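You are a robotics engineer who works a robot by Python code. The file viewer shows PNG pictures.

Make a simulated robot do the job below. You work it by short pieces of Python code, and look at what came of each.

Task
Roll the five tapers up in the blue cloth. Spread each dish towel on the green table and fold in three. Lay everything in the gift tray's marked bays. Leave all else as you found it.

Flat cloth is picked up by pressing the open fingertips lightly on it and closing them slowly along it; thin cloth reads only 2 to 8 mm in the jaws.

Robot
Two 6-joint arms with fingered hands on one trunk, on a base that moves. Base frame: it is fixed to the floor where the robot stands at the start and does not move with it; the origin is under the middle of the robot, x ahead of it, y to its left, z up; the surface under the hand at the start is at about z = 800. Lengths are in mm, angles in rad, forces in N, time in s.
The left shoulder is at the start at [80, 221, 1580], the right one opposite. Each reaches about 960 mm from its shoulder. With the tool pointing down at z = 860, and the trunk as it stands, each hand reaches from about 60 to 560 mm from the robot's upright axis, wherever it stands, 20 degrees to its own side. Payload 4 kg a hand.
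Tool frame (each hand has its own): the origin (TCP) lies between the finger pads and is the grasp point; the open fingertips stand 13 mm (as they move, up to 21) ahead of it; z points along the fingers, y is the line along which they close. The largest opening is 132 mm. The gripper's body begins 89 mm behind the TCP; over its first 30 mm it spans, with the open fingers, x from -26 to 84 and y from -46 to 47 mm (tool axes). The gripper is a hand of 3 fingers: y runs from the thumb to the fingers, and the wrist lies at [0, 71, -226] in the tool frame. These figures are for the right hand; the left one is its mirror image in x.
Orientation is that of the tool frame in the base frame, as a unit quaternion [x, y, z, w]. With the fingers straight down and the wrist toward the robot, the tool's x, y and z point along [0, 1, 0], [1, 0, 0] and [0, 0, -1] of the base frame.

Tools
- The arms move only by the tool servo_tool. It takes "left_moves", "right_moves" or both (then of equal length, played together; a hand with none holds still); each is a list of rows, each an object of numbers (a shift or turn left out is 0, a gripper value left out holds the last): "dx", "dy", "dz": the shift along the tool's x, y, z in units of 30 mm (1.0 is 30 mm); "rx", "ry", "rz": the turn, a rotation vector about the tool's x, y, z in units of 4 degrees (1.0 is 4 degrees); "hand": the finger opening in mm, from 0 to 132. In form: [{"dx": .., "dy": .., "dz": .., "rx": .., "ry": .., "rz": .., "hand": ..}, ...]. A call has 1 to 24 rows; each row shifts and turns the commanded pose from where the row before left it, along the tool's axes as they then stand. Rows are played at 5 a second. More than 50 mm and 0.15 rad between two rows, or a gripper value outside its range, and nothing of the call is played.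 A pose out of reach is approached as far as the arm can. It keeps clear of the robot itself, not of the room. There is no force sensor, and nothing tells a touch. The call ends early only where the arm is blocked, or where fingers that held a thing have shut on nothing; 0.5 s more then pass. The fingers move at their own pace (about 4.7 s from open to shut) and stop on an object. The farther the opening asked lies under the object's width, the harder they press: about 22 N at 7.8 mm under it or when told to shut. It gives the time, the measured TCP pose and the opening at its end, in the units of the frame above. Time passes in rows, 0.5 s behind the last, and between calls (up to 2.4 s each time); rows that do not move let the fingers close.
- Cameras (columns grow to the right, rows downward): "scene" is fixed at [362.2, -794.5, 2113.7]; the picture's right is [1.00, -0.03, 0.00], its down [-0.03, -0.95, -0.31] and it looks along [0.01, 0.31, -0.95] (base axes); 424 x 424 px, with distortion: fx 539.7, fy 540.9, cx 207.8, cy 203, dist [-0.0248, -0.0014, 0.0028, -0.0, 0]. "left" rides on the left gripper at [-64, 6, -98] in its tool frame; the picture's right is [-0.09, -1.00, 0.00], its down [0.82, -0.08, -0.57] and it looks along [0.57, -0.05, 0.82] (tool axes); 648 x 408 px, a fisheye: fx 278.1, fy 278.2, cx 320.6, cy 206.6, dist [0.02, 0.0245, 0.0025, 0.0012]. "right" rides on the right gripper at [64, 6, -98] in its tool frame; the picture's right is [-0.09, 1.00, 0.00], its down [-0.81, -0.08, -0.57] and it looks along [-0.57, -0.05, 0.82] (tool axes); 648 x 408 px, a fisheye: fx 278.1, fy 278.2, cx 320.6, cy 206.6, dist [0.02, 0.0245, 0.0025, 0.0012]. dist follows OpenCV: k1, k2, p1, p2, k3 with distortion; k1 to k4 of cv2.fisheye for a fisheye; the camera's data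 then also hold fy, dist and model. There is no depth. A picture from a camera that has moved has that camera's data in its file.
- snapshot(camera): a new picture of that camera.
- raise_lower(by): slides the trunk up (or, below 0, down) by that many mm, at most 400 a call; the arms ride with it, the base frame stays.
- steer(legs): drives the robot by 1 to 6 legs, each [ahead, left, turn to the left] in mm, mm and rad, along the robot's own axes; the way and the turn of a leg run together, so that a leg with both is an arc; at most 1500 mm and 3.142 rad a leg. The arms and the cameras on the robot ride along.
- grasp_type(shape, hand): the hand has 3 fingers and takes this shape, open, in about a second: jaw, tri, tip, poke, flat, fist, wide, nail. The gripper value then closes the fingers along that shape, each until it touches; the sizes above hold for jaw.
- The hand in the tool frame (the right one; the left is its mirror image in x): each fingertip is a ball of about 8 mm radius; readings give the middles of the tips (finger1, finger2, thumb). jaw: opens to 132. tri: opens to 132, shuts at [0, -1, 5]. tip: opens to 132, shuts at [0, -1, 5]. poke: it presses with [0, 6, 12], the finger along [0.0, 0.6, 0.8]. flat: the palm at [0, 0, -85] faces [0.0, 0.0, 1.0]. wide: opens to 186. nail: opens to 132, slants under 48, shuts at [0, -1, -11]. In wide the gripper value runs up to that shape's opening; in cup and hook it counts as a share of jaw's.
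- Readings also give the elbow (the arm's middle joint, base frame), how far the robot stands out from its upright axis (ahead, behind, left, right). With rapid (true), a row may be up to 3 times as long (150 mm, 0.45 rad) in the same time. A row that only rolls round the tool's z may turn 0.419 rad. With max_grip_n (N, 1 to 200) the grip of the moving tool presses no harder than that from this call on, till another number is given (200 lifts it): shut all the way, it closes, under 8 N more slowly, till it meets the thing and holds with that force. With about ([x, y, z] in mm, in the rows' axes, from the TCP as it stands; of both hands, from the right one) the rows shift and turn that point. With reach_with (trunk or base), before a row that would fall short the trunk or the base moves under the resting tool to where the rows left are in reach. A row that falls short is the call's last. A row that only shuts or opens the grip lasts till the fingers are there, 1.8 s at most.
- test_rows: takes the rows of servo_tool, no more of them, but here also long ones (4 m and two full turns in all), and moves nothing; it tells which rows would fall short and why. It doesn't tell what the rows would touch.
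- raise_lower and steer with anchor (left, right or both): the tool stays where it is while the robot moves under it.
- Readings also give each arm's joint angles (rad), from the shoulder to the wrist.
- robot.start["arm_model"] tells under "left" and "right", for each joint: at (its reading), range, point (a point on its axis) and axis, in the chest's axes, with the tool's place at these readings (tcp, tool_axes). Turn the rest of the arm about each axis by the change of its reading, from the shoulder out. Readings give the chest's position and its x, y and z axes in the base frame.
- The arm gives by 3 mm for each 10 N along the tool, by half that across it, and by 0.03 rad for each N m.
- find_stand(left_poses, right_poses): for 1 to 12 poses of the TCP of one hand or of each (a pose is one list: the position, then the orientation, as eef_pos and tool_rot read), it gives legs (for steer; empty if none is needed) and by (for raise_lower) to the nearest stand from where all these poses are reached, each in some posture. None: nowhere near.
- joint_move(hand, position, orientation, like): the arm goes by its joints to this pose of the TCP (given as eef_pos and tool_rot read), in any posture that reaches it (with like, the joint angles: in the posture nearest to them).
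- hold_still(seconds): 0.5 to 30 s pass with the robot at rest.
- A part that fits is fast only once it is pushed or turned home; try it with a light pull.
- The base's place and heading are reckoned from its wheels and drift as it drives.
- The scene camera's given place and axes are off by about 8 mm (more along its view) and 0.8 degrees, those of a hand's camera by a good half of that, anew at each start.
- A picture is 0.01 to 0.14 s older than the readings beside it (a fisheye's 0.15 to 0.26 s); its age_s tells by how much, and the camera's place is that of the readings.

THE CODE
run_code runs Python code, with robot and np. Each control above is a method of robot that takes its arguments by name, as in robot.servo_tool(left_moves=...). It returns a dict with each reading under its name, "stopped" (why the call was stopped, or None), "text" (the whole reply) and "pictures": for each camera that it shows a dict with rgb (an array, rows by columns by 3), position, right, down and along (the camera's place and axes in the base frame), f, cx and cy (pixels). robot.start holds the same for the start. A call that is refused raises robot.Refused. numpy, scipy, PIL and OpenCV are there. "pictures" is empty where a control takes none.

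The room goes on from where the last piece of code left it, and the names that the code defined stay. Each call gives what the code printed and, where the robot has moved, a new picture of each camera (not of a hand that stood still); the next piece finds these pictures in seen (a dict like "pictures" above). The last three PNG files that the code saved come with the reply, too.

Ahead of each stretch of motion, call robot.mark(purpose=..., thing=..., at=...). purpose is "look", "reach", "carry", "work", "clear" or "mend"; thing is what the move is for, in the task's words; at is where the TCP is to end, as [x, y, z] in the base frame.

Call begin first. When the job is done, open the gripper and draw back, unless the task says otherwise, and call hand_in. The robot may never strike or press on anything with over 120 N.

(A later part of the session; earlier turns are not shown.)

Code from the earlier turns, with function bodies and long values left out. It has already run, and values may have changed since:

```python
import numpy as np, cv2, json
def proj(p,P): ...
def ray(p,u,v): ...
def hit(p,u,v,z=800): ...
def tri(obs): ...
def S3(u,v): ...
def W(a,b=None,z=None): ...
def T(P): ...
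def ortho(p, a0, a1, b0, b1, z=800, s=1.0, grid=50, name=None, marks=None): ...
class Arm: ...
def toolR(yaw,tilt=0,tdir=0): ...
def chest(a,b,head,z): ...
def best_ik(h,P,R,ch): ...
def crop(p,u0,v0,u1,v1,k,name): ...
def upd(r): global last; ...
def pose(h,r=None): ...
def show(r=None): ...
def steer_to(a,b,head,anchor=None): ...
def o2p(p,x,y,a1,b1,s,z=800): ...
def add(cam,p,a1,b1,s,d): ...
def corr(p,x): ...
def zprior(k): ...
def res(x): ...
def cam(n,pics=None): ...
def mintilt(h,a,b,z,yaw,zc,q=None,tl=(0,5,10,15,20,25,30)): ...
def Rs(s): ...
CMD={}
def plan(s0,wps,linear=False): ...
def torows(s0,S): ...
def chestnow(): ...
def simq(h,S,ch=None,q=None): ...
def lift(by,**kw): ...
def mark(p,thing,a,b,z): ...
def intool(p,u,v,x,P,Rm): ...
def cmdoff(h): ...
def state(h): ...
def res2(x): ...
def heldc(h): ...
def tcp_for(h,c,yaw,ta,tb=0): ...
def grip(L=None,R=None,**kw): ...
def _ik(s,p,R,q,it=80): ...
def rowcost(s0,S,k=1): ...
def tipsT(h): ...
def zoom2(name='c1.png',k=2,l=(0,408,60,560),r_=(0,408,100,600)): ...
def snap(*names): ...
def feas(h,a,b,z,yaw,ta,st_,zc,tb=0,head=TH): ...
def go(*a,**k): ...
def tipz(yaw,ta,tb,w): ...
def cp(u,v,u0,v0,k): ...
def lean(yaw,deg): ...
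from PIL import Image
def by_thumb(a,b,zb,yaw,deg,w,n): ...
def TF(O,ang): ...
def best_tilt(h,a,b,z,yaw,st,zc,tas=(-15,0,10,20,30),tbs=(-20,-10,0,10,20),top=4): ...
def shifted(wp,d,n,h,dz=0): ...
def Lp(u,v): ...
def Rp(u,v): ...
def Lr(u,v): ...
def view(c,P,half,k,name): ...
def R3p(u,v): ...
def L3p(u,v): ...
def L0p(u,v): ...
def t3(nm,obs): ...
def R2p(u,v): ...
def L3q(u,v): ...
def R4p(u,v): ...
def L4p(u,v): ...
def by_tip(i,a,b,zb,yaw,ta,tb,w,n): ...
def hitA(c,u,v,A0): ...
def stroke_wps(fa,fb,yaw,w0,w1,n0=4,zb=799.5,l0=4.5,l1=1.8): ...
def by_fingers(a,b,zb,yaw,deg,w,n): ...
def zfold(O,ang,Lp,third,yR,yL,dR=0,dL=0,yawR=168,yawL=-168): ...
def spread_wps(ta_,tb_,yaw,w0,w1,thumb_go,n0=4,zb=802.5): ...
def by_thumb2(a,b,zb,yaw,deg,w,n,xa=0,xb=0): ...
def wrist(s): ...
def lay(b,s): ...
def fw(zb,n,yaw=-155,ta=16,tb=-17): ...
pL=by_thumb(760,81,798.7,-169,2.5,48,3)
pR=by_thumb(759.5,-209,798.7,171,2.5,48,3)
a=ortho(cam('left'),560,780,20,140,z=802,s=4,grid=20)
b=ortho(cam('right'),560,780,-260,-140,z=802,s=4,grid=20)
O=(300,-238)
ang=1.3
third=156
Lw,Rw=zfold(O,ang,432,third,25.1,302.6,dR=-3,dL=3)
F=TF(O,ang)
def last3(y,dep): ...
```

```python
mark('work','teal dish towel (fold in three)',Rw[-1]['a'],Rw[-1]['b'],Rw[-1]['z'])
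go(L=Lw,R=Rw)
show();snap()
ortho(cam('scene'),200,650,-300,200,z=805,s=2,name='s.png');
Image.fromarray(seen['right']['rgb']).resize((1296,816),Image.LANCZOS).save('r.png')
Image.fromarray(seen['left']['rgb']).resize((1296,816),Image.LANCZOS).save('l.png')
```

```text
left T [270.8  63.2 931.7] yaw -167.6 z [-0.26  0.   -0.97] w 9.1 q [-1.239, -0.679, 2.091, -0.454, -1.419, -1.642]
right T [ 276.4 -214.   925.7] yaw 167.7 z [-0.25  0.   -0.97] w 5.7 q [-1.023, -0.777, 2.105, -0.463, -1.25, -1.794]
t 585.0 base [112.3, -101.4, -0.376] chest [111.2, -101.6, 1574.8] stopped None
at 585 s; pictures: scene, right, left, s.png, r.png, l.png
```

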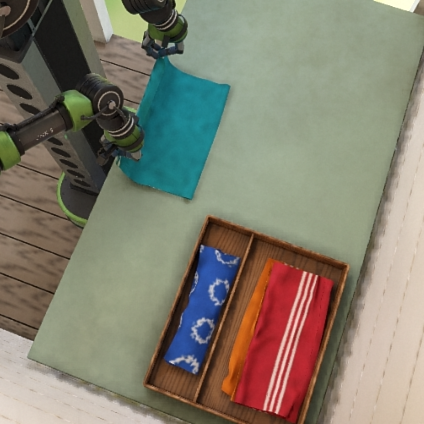

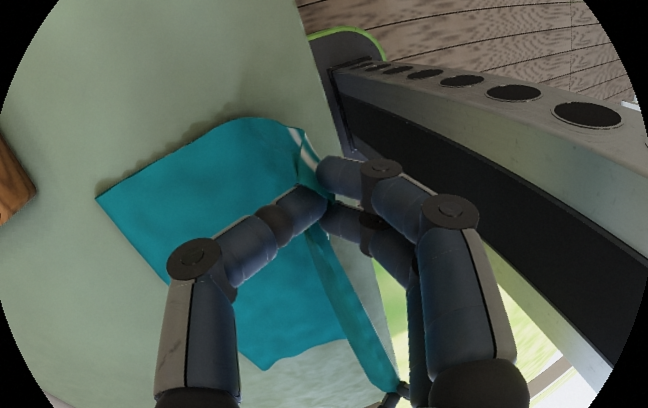

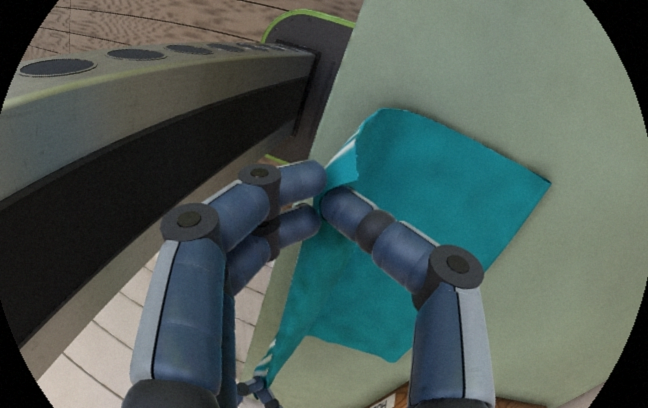

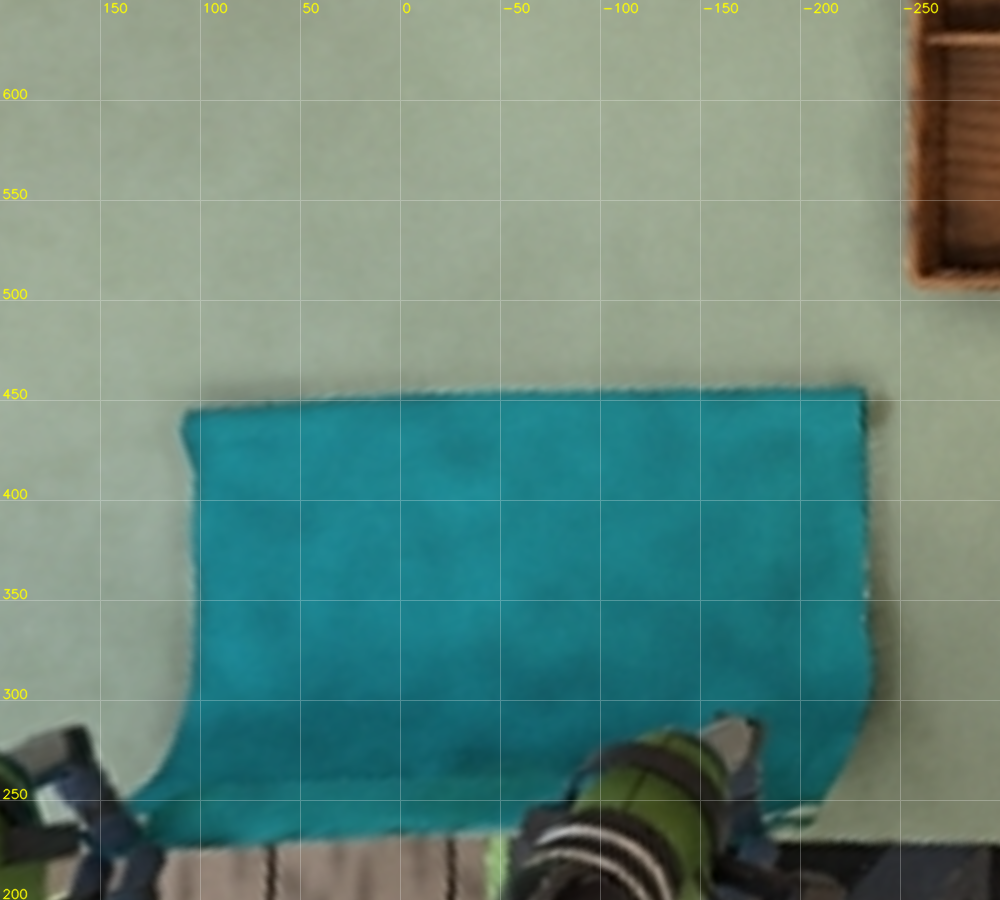

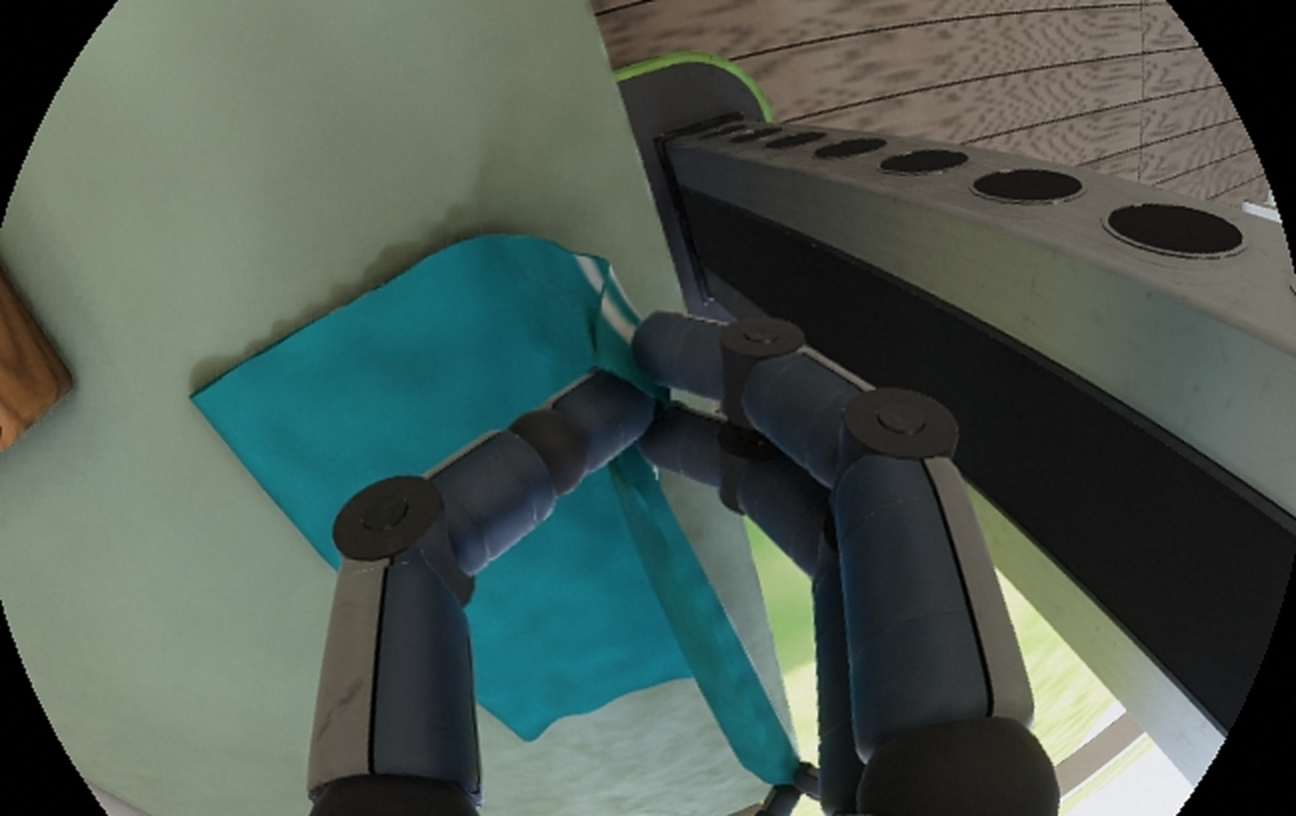

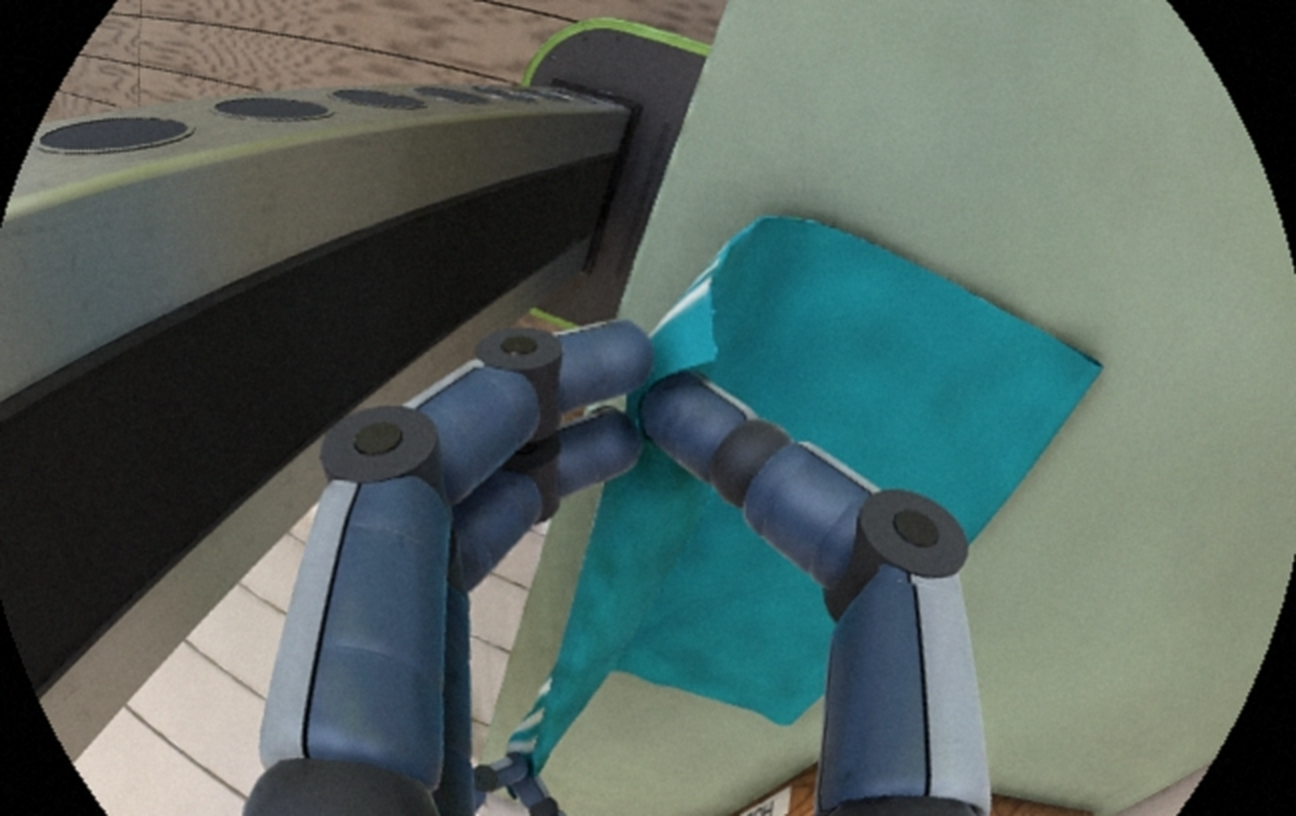

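```python
L3=last3(302.6,37);R3=last3(25.1,43)
mark('work','teal dish towel (fold in three)',R3[-1]['a'],R3[-1]['b'],832)
go(L=L3,R=R3)
show();snap()
ortho(cam('scene'),200,650,-300,200,z=808,s=2,name='s.png');
Image.fromarray(seen['right']['rgb']).resize((1296,816),Image.LANCZOS).save('r.png')
Image.fromarray(seen['left']['rgb']).resize((1296,816),Image.LANCZOS).save('l.png')
```

```text
left T [412.1  66.5 831.3] yaw -167.3 z [ 0.34 -0.   -0.94] w 9.1 q [-1.169, -0.504, 1.534, -1.203, -1.112, -1.101]
right T [ 411.5 -210.7  832.1] yaw 167.3 z [ 0.34  0.   -0.94] w 5.7 q [-1.005, -0.579, 1.571, -1.279, -0.969, -1.112]
t 588.2 base [112.3, -101.4, -0.376] chest [111.4, -101.6, 1574.8] stopped None
at 588 s; pictures: scene, right, left, s.png, r.png, l.png
```

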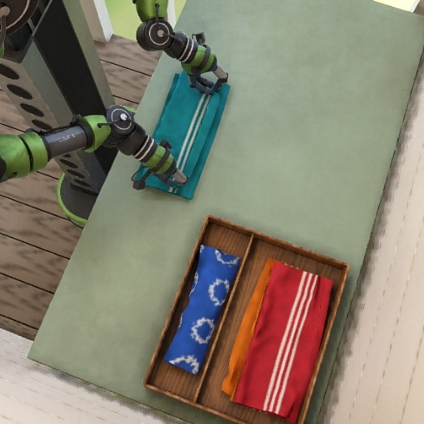

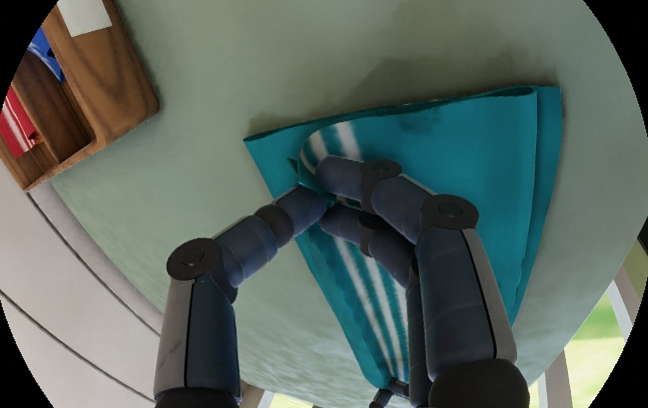

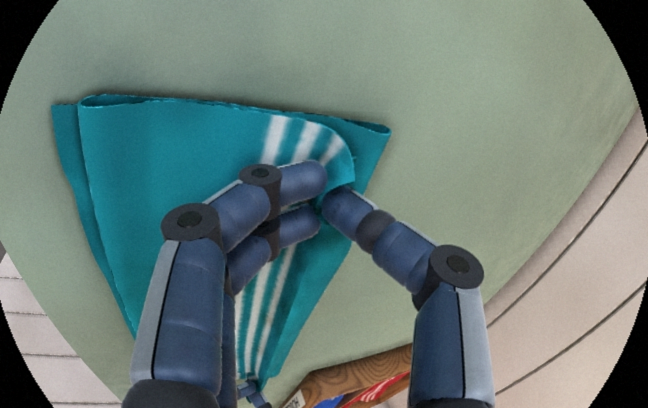

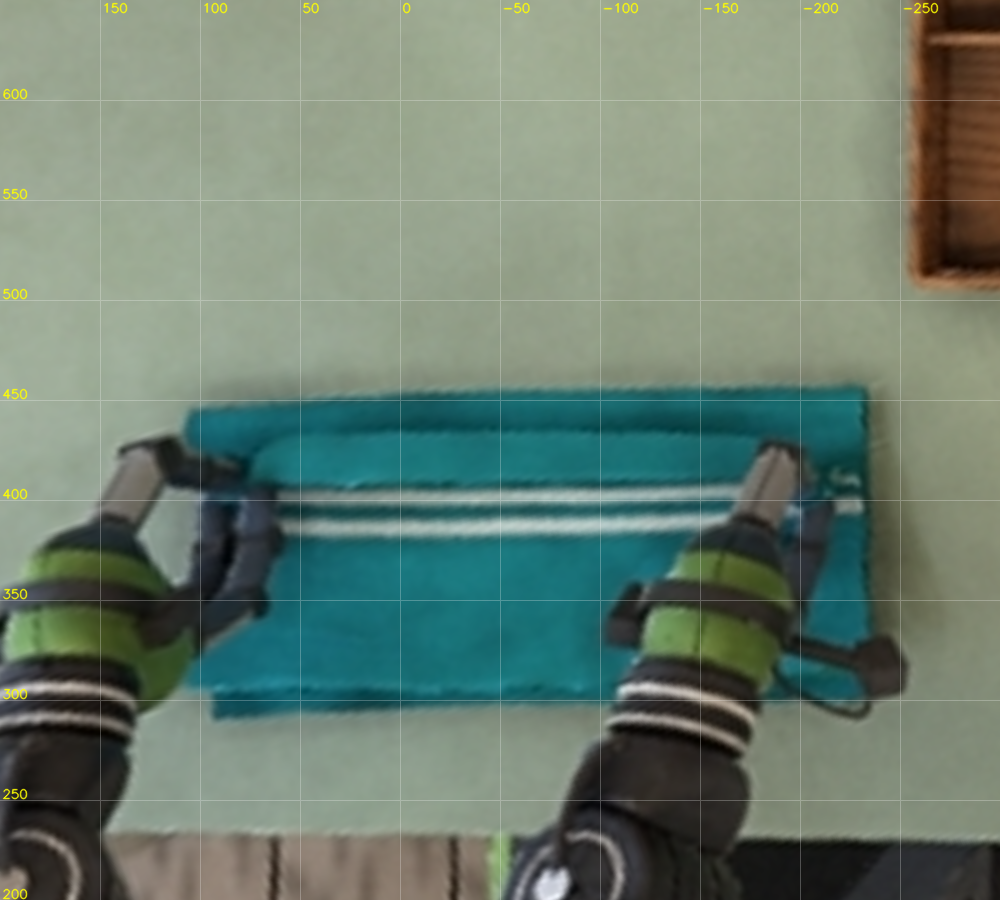

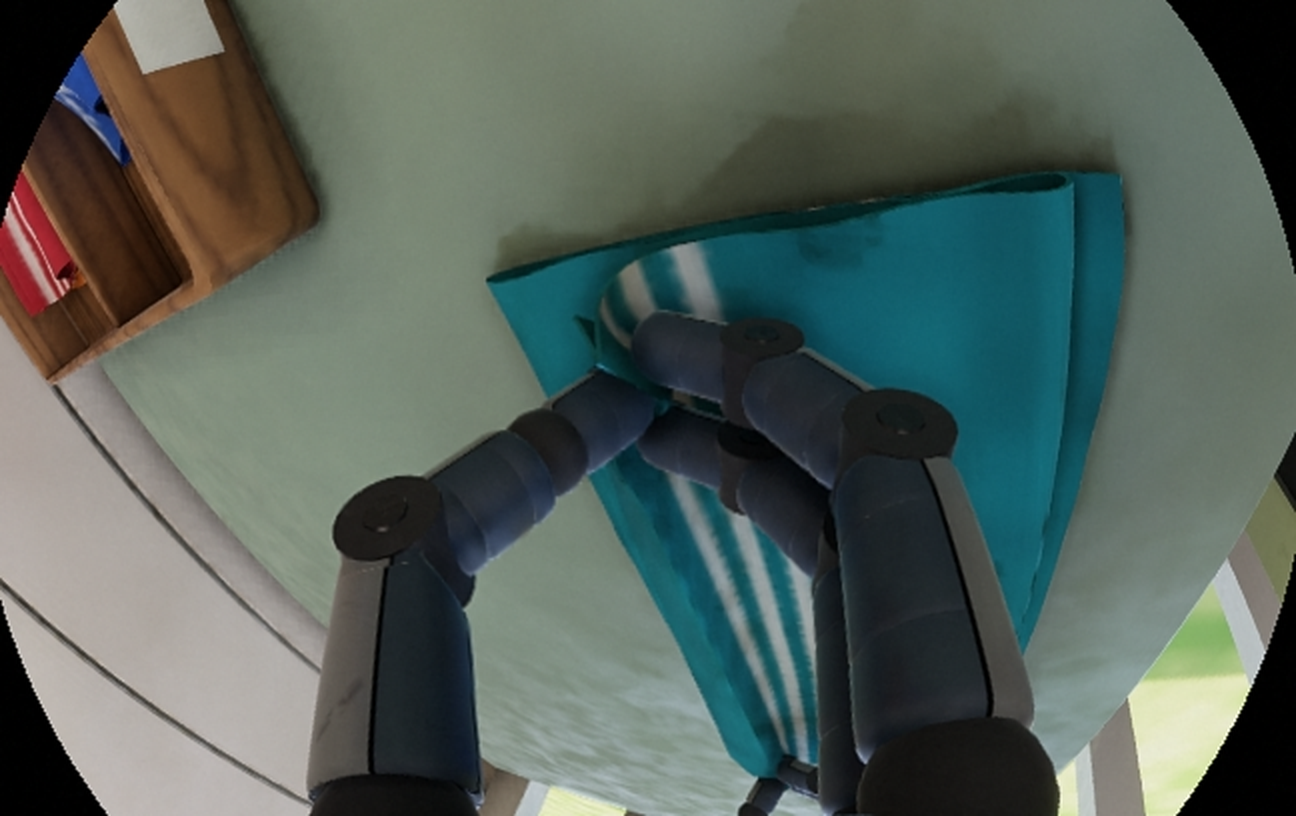

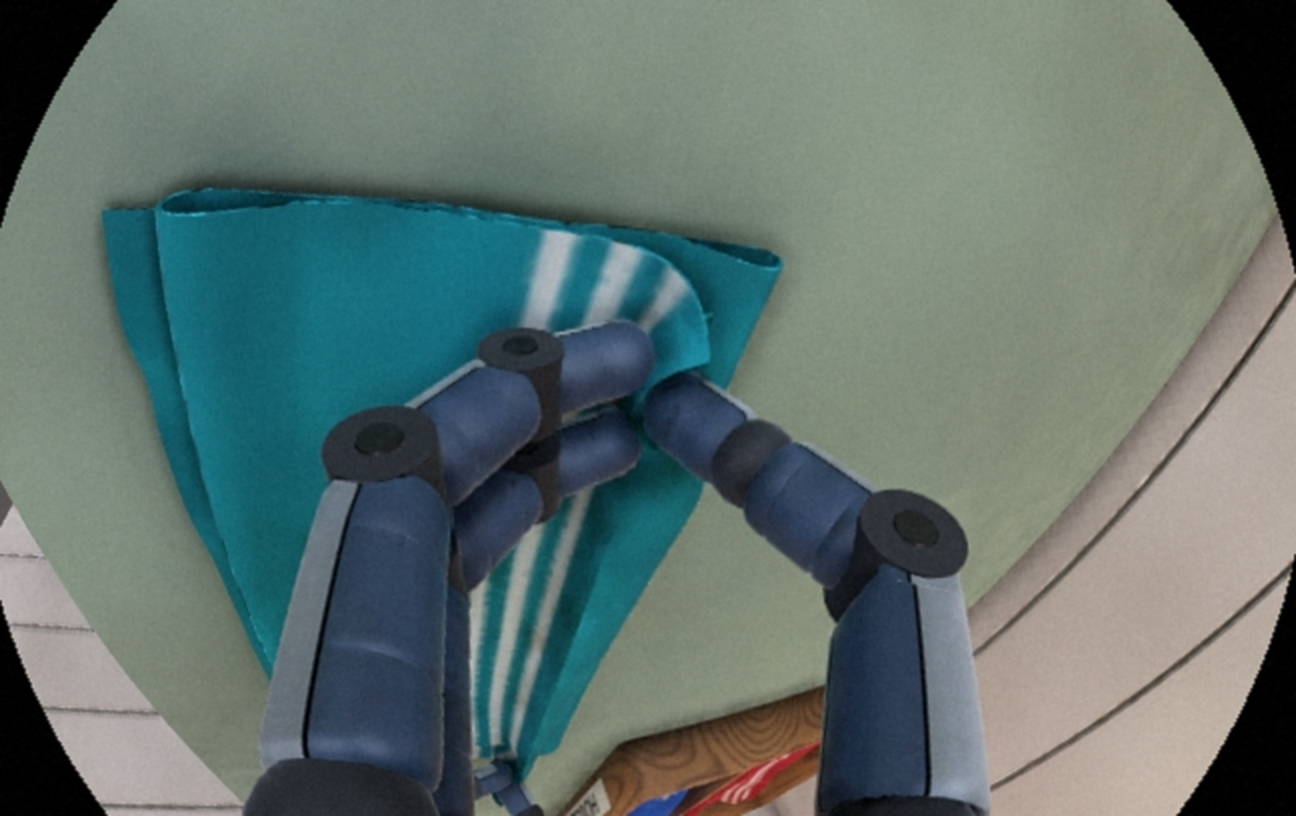

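```python
def rel(w): return [dict(n=6,a=w['a']+3,b=w['b'],z=838,ta=14,h=34),dict(n=2,a=w['a']+8,z=858,ta=6,h=34)]
mark('clear','teal dish towel',420,-211,858)
go(L=rel(L3[-1]),R=rel(R3[-1]))
show();snap()
ortho(cam('scene'),200,650,-300,200,z=808,s=2,name='s.png');
Image.fromarray(seen['right']['rgb']).resize((1296,816),Image.LANCZOS).save('r.png')
Image.fromarray(seen['left']['rgb']).resize((1296,816),Image.LANCZOS).save('l.png')
```

```text
left T [420.7  67.1 857.5] yaw -168.0 z [ 0.1  -0.   -0.99] w 35.4 q [-0.817, -0.51, 1.726, -0.859, -0.923, -1.672]
right T [ 420.3 -210.5  858.4] yaw 167.9 z [ 0.11  0.   -0.99] w 33.5 q [-0.632, -0.572, 1.758, -0.852, -0.771, -1.784]
t 590.5 base [112.3, -101.4, -0.376] chest [111.5, -101.6, 1574.8] stopped None
at 591 s; pictures: scene, right, left, s.png, r.png, l.png
```

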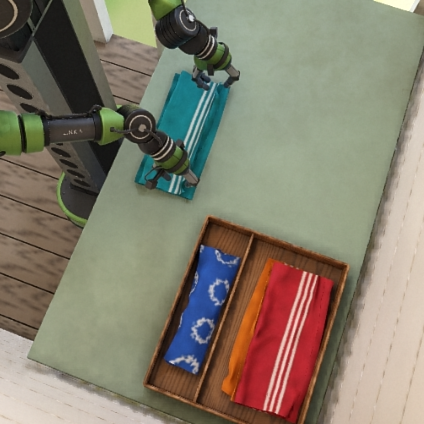

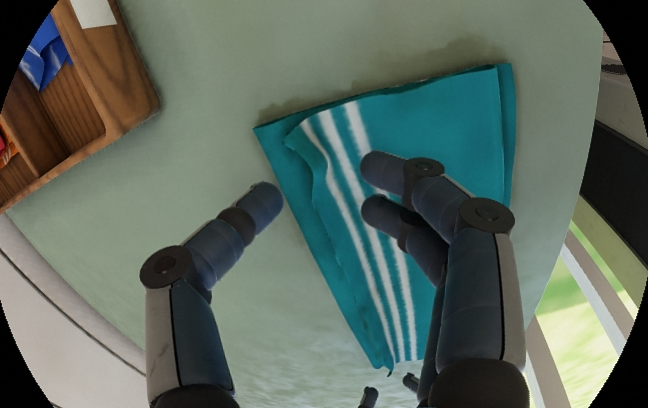

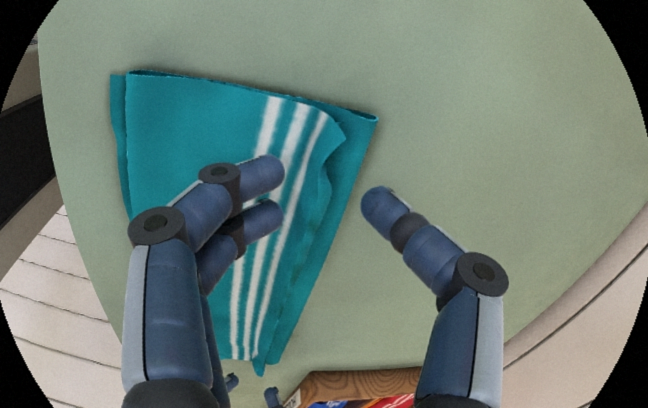

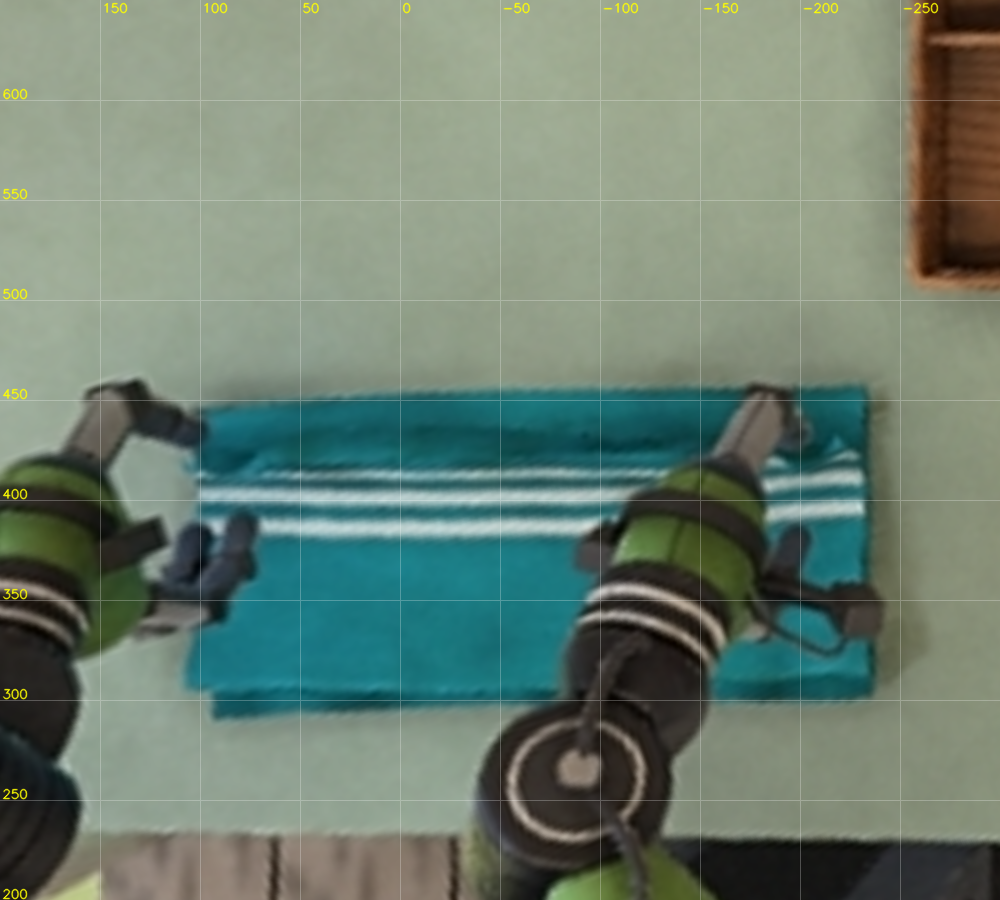

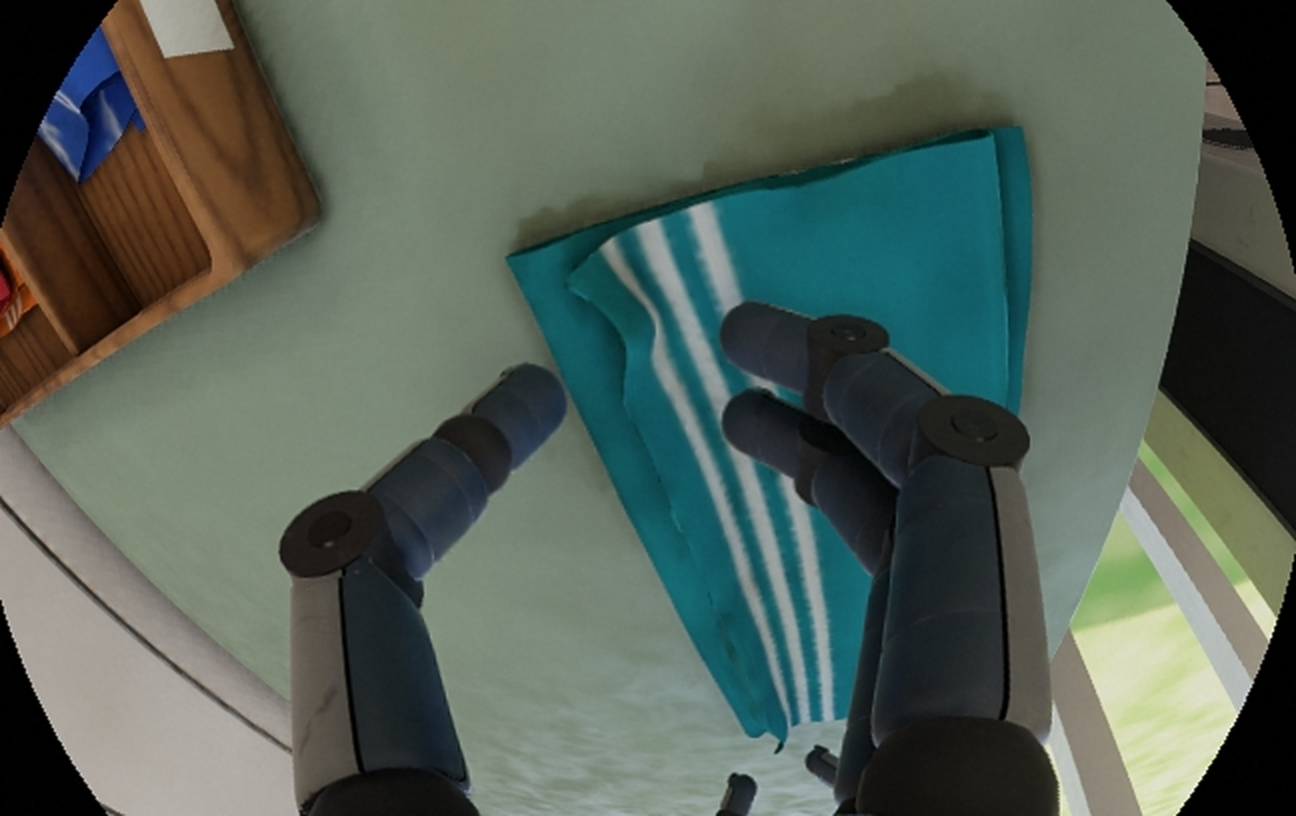

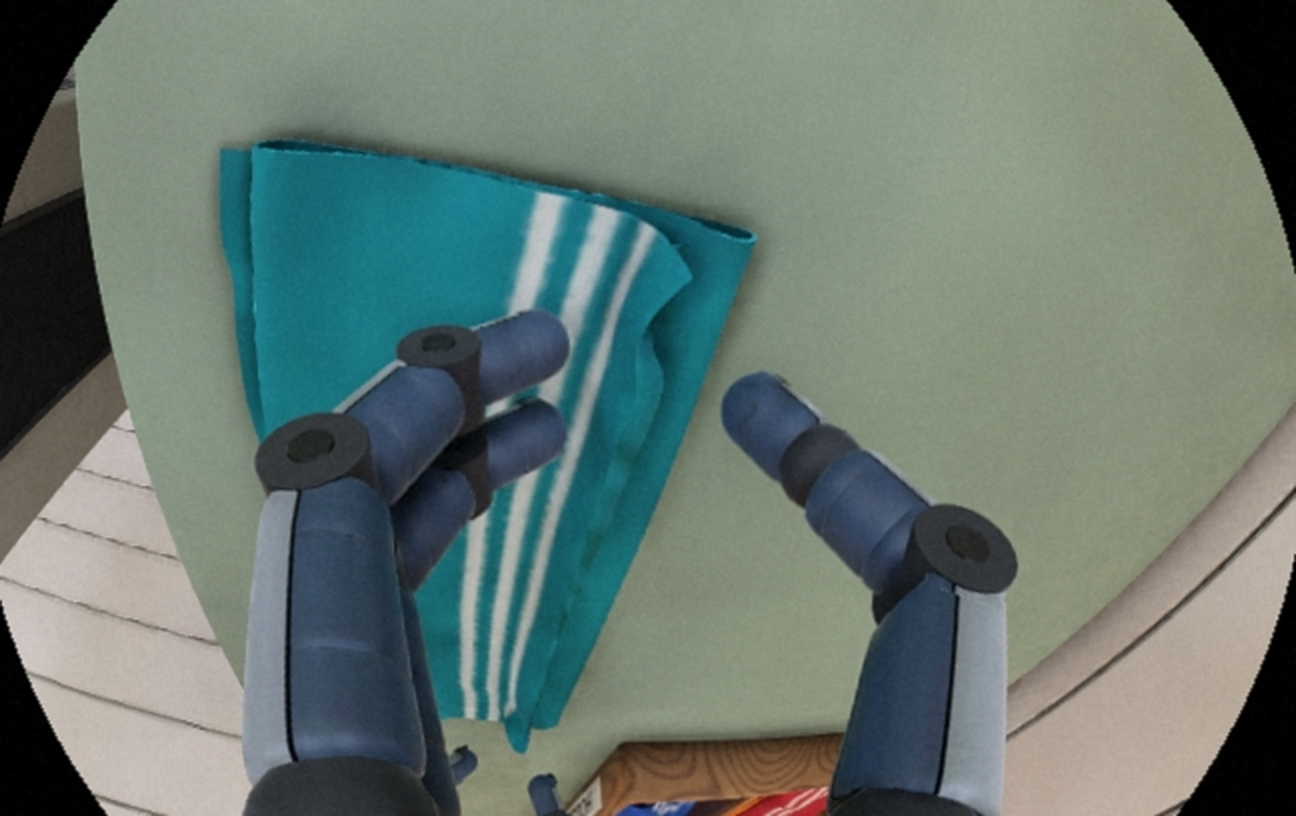

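```python
a=cv2.resize(seen['left']['rgb'][85:215,280:400],None,fx=5.5,fy=5.5,interpolation=cv2.INTER_CUBIC);b=cv2.resize(seen['right']['rgb'][95:225,245:365],None,fx=5.5,fy=5.5,interpolation=cv2.INTER_CUBIC)
Image.fromarray(np.hstack([a,b])).save('r.png')
a=cv2.resize(seen['left']['rgb'][310:390,220:310],None,fx=7,fy=7,interpolation=cv2.INTER_CUBIC);b=cv2.resize(seen['right']['rgb'][310:390,340:430],None,fx=7,fy=7,interpolation=cv2.INTER_CUBIC)
Image.fromarray(np.hstack([a,b])).save('l.png')
a=ortho(cam('left'),360,480,-20,120,z=808,s=4.5,grid=20);b=ortho(cam('right'),360,480,-260,-120,z=808,s=4.5,grid=20)
Image.fromarray(np.hstack([a,b])).save('s.png')
```

```text
at 591 s; pictures: r.png, l.png, s.png
```

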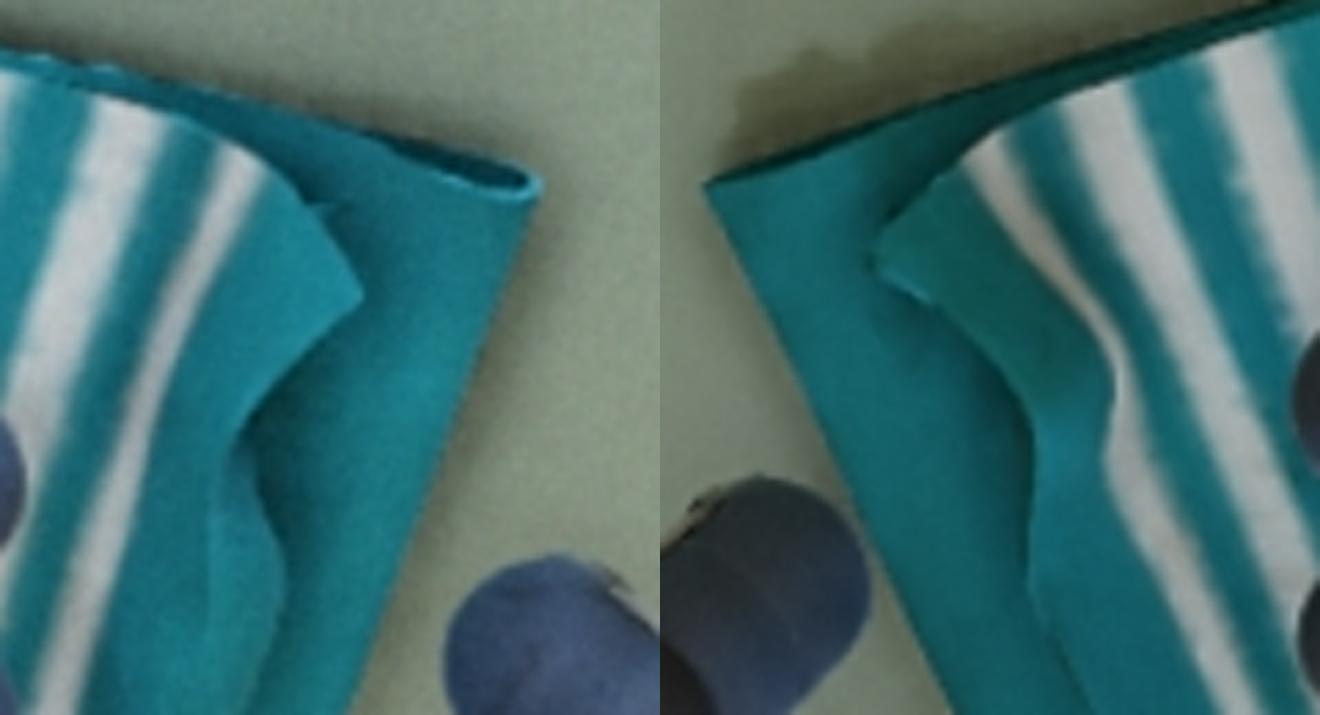

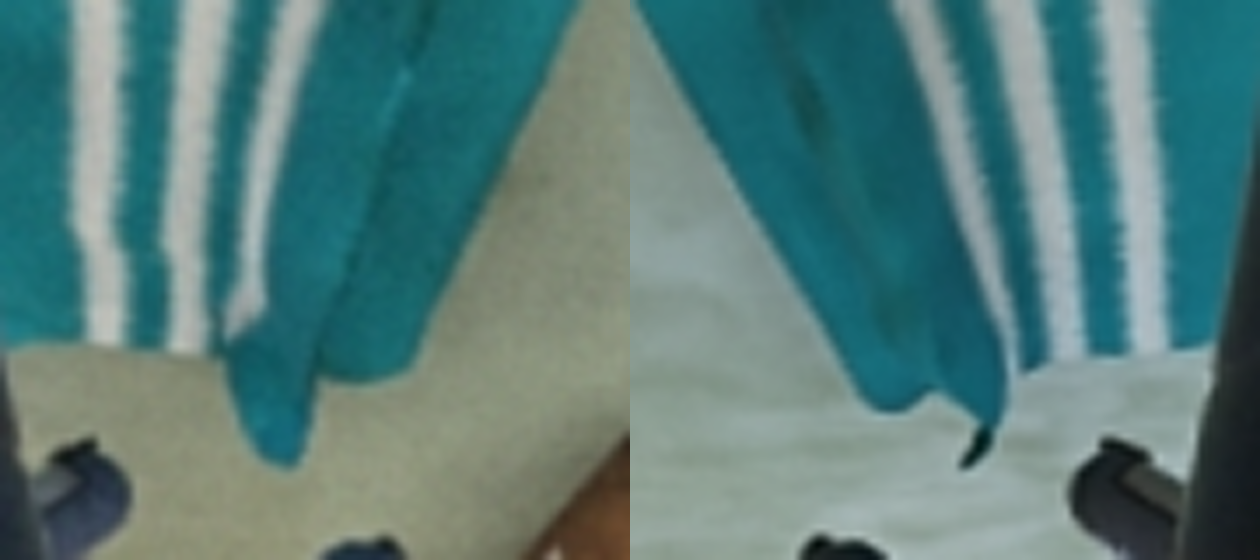

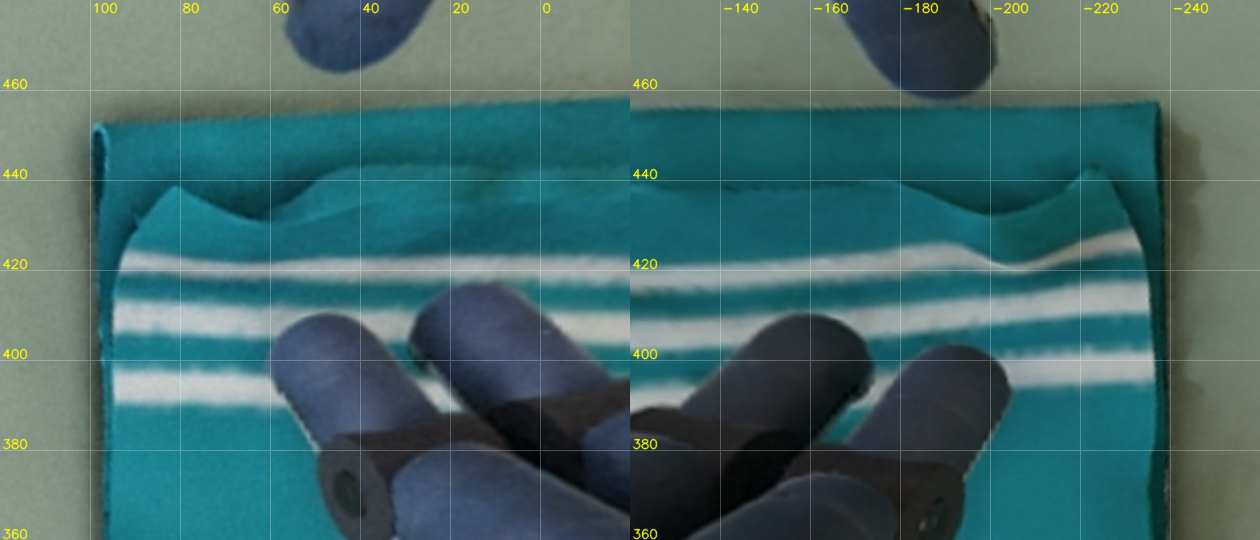

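```python
Lw=spread_wps(446,70,-172,44,64,0,n0=3);Rw=spread_wps(450,-208,172,44,64,0,n0=3)
Lw[-1]=by_thumb(440,70,838,-172,2,56,3);Rw[-1]=by_thumb(442,-208,838,172,2,56,3)
mark('work','teal dish towel (smooth the fold)',Rw[2]['a'],Rw[2]['b'],Rw[2]['z'])
go(L=Lw,R=Rw)
show();snap()
a=ortho(cam('left'),280,480,-20,120,z=806,s=4.5,grid=20);b=ortho(cam('right'),280,480,-260,-120,z=806,s=4.5,grid=20)
Image.fromarray(np.hstack([a,b])).save('s.png')
Image.fromarray(seen['right']['rgb']).resize((1296,816),Image.LANCZOS).save('r.png')
Image.fromarray(seen['left']['rgb']).resize((1296,816),Image.LANCZOS).save('l.png')
```

```text
STOPPED stopped in row 13 (right hand): the held thing left the tool; the commanded pose is now the measured one
left T [405.3  65.  850.8] yaw -172.0 z [-0.03 -0.   -1.  ] w 55.9 q [-0.74, -0.496, 1.731, -0.658, -0.888, -1.932]
right T [ 406.4 -204.   851.5] yaw 172.1 z [-0.04  0.01 -1.  ] w 54.3 q [-0.564, -0.541, 1.758, -0.602, -0.778, -2.096]
t 593.6 base [112.3, -101.4, -0.376] chest [111.2, -101.4, 1574.8] stopped stopped in row 13 (right hand): the held thing left the tool; the commanded pose is now the measured one
at 594 s; pictures: scene, right, left, s.png, r.png, l.png
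```

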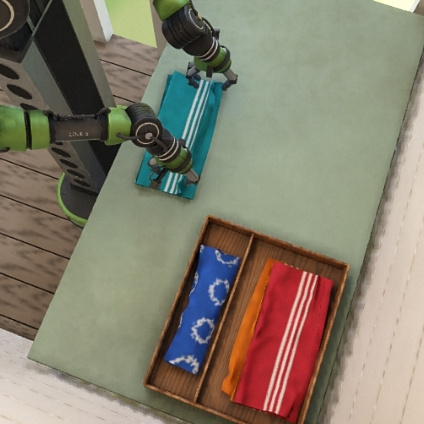

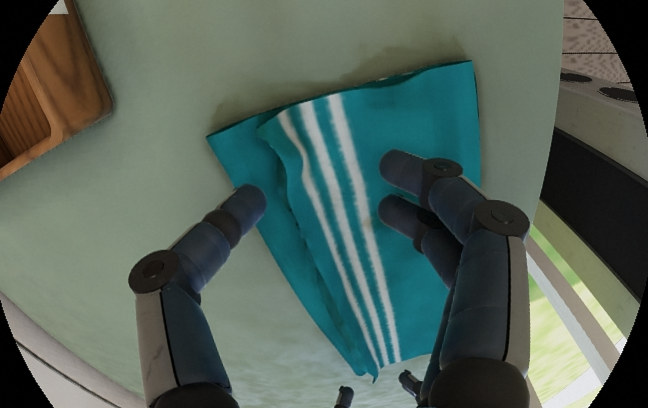

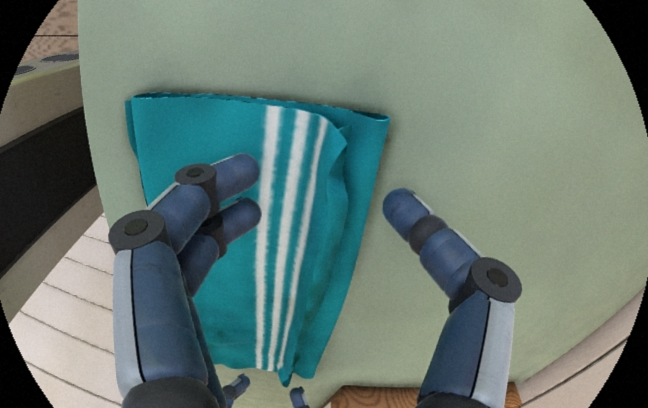

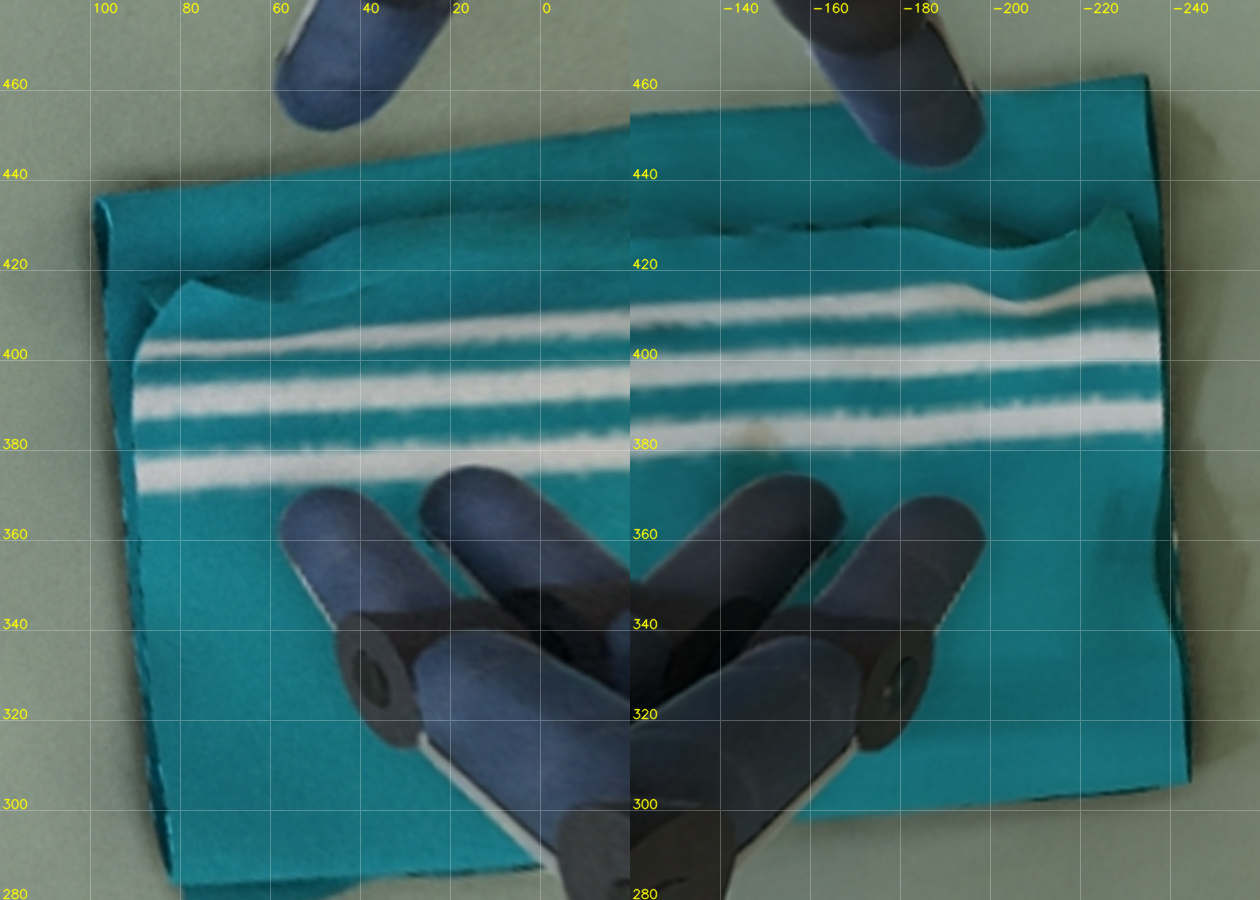

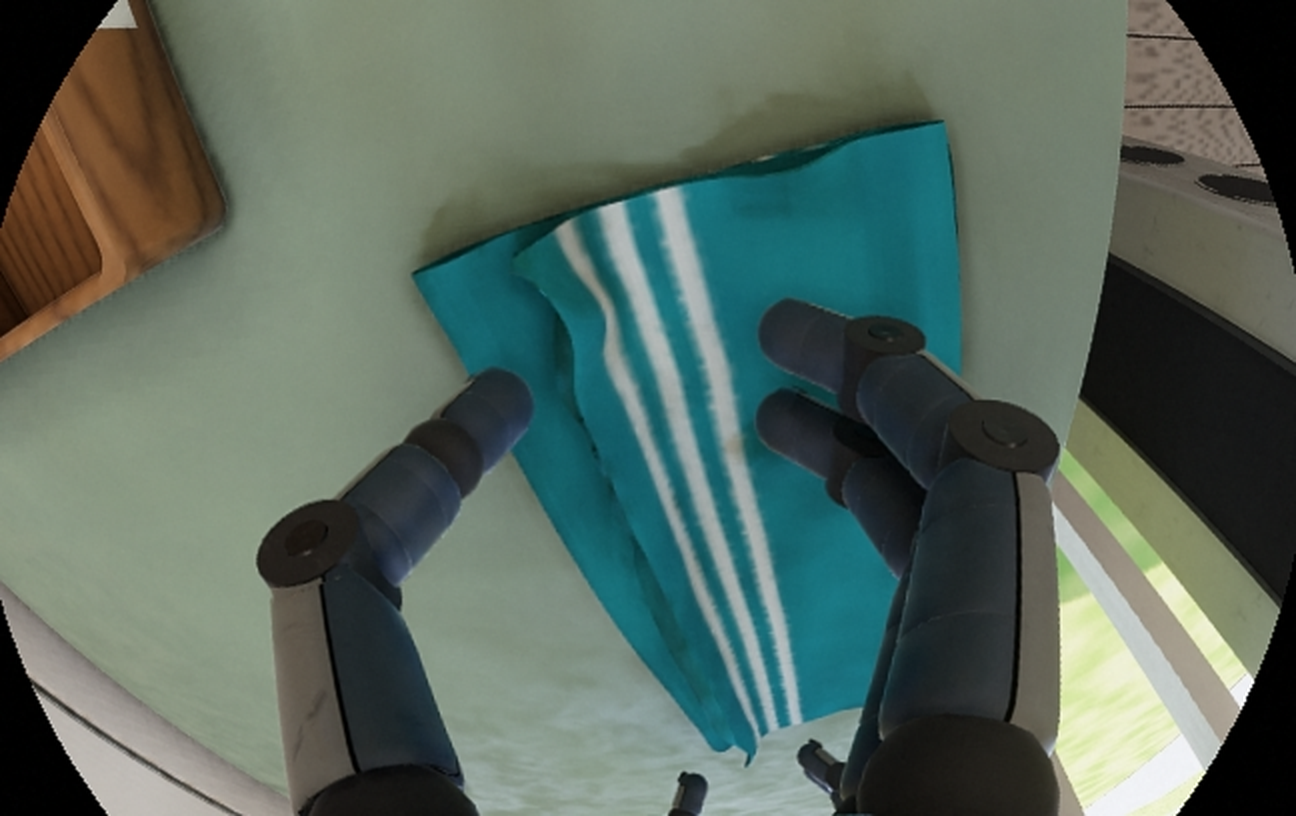

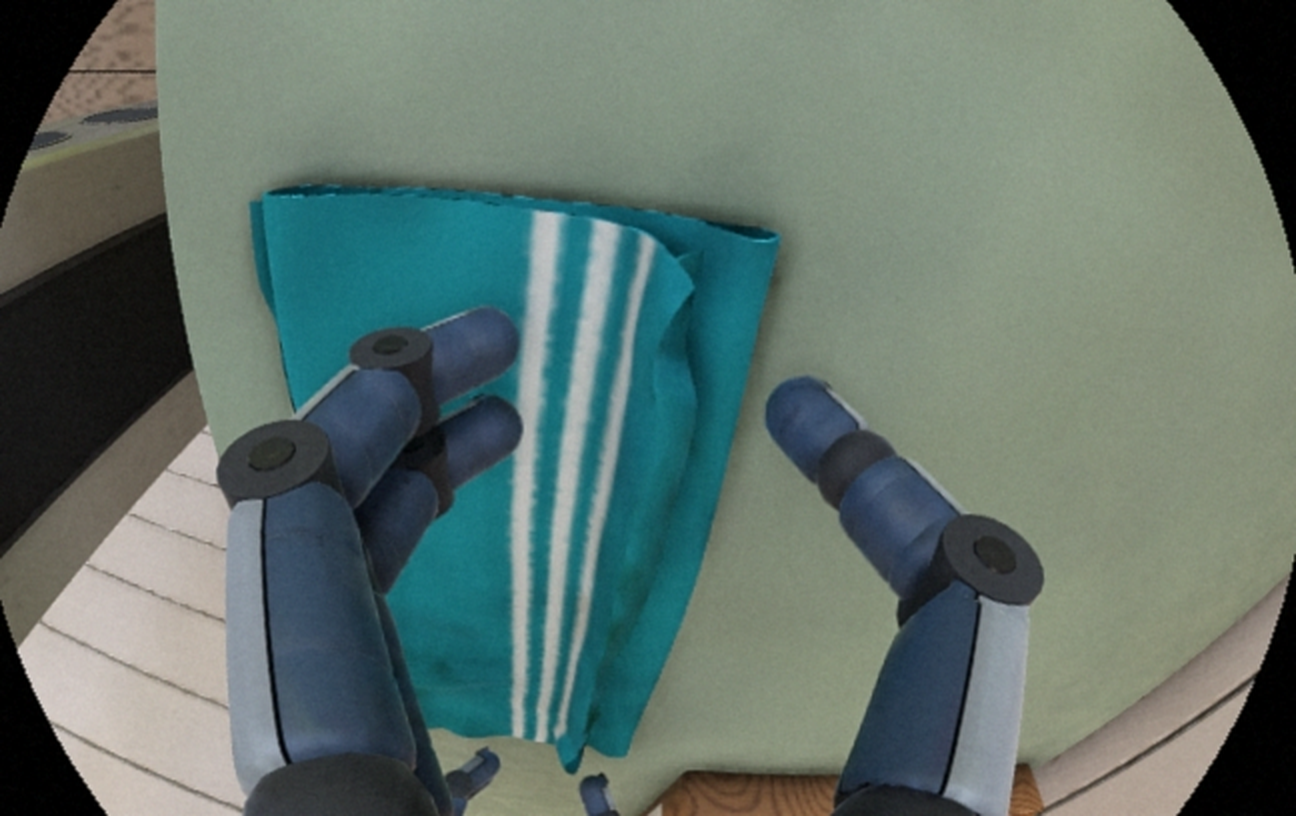

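```python
CMD.clear()
ims=[]
for i in range(4):
    snap('scene');ims.append(seen['scene']['rgb'].astype(float))
cs=dict(cam('scene'));cs['rgb']=np.mean(ims,0).astype(np.uint8)
ortho(cs,340,490,-260,120,z=806,s=3.4,grid=20,name='s.png');
def enh(im):
    g=im[...,1].astype(float);lo,hi=np.percentile(g,1),np.percentile(g,70)
    return np.clip((g-lo)/(hi-lo)*255,0,255).astype(np.uint8)
a=ortho(cam('left'),370,470,-200,110,z=805,s=4,grid=0);b=ortho(cam('right'),370,470,-250,60,z=805,s=4,grid=0)
a2=ortho(cam('left'),370,470,-200,110,z=805,s=4,grid=20);b2=ortho(cam('right'),370,470,-250,60,z=805,s=4,grid=20)
Image.fromarray(np.vstack([np.clip(a2*1.6,0,255).astype(np.uint8),np.clip(b2*1.6,0,255).astype(np.uint8)])).save('r.png')
print(T(np.array(cam('left')['position'])),T(np.array(cam('right')['position'])),T(np.array(cs['position'])))
```

```text
[395.32467623 132.58373437 951.71909945] [ 393.74166797 -270.68178304  953.85518897] [ 633.47207021 -601.66510496 2110.46763681]
at 594 s; pictures: s.png, r.png
```

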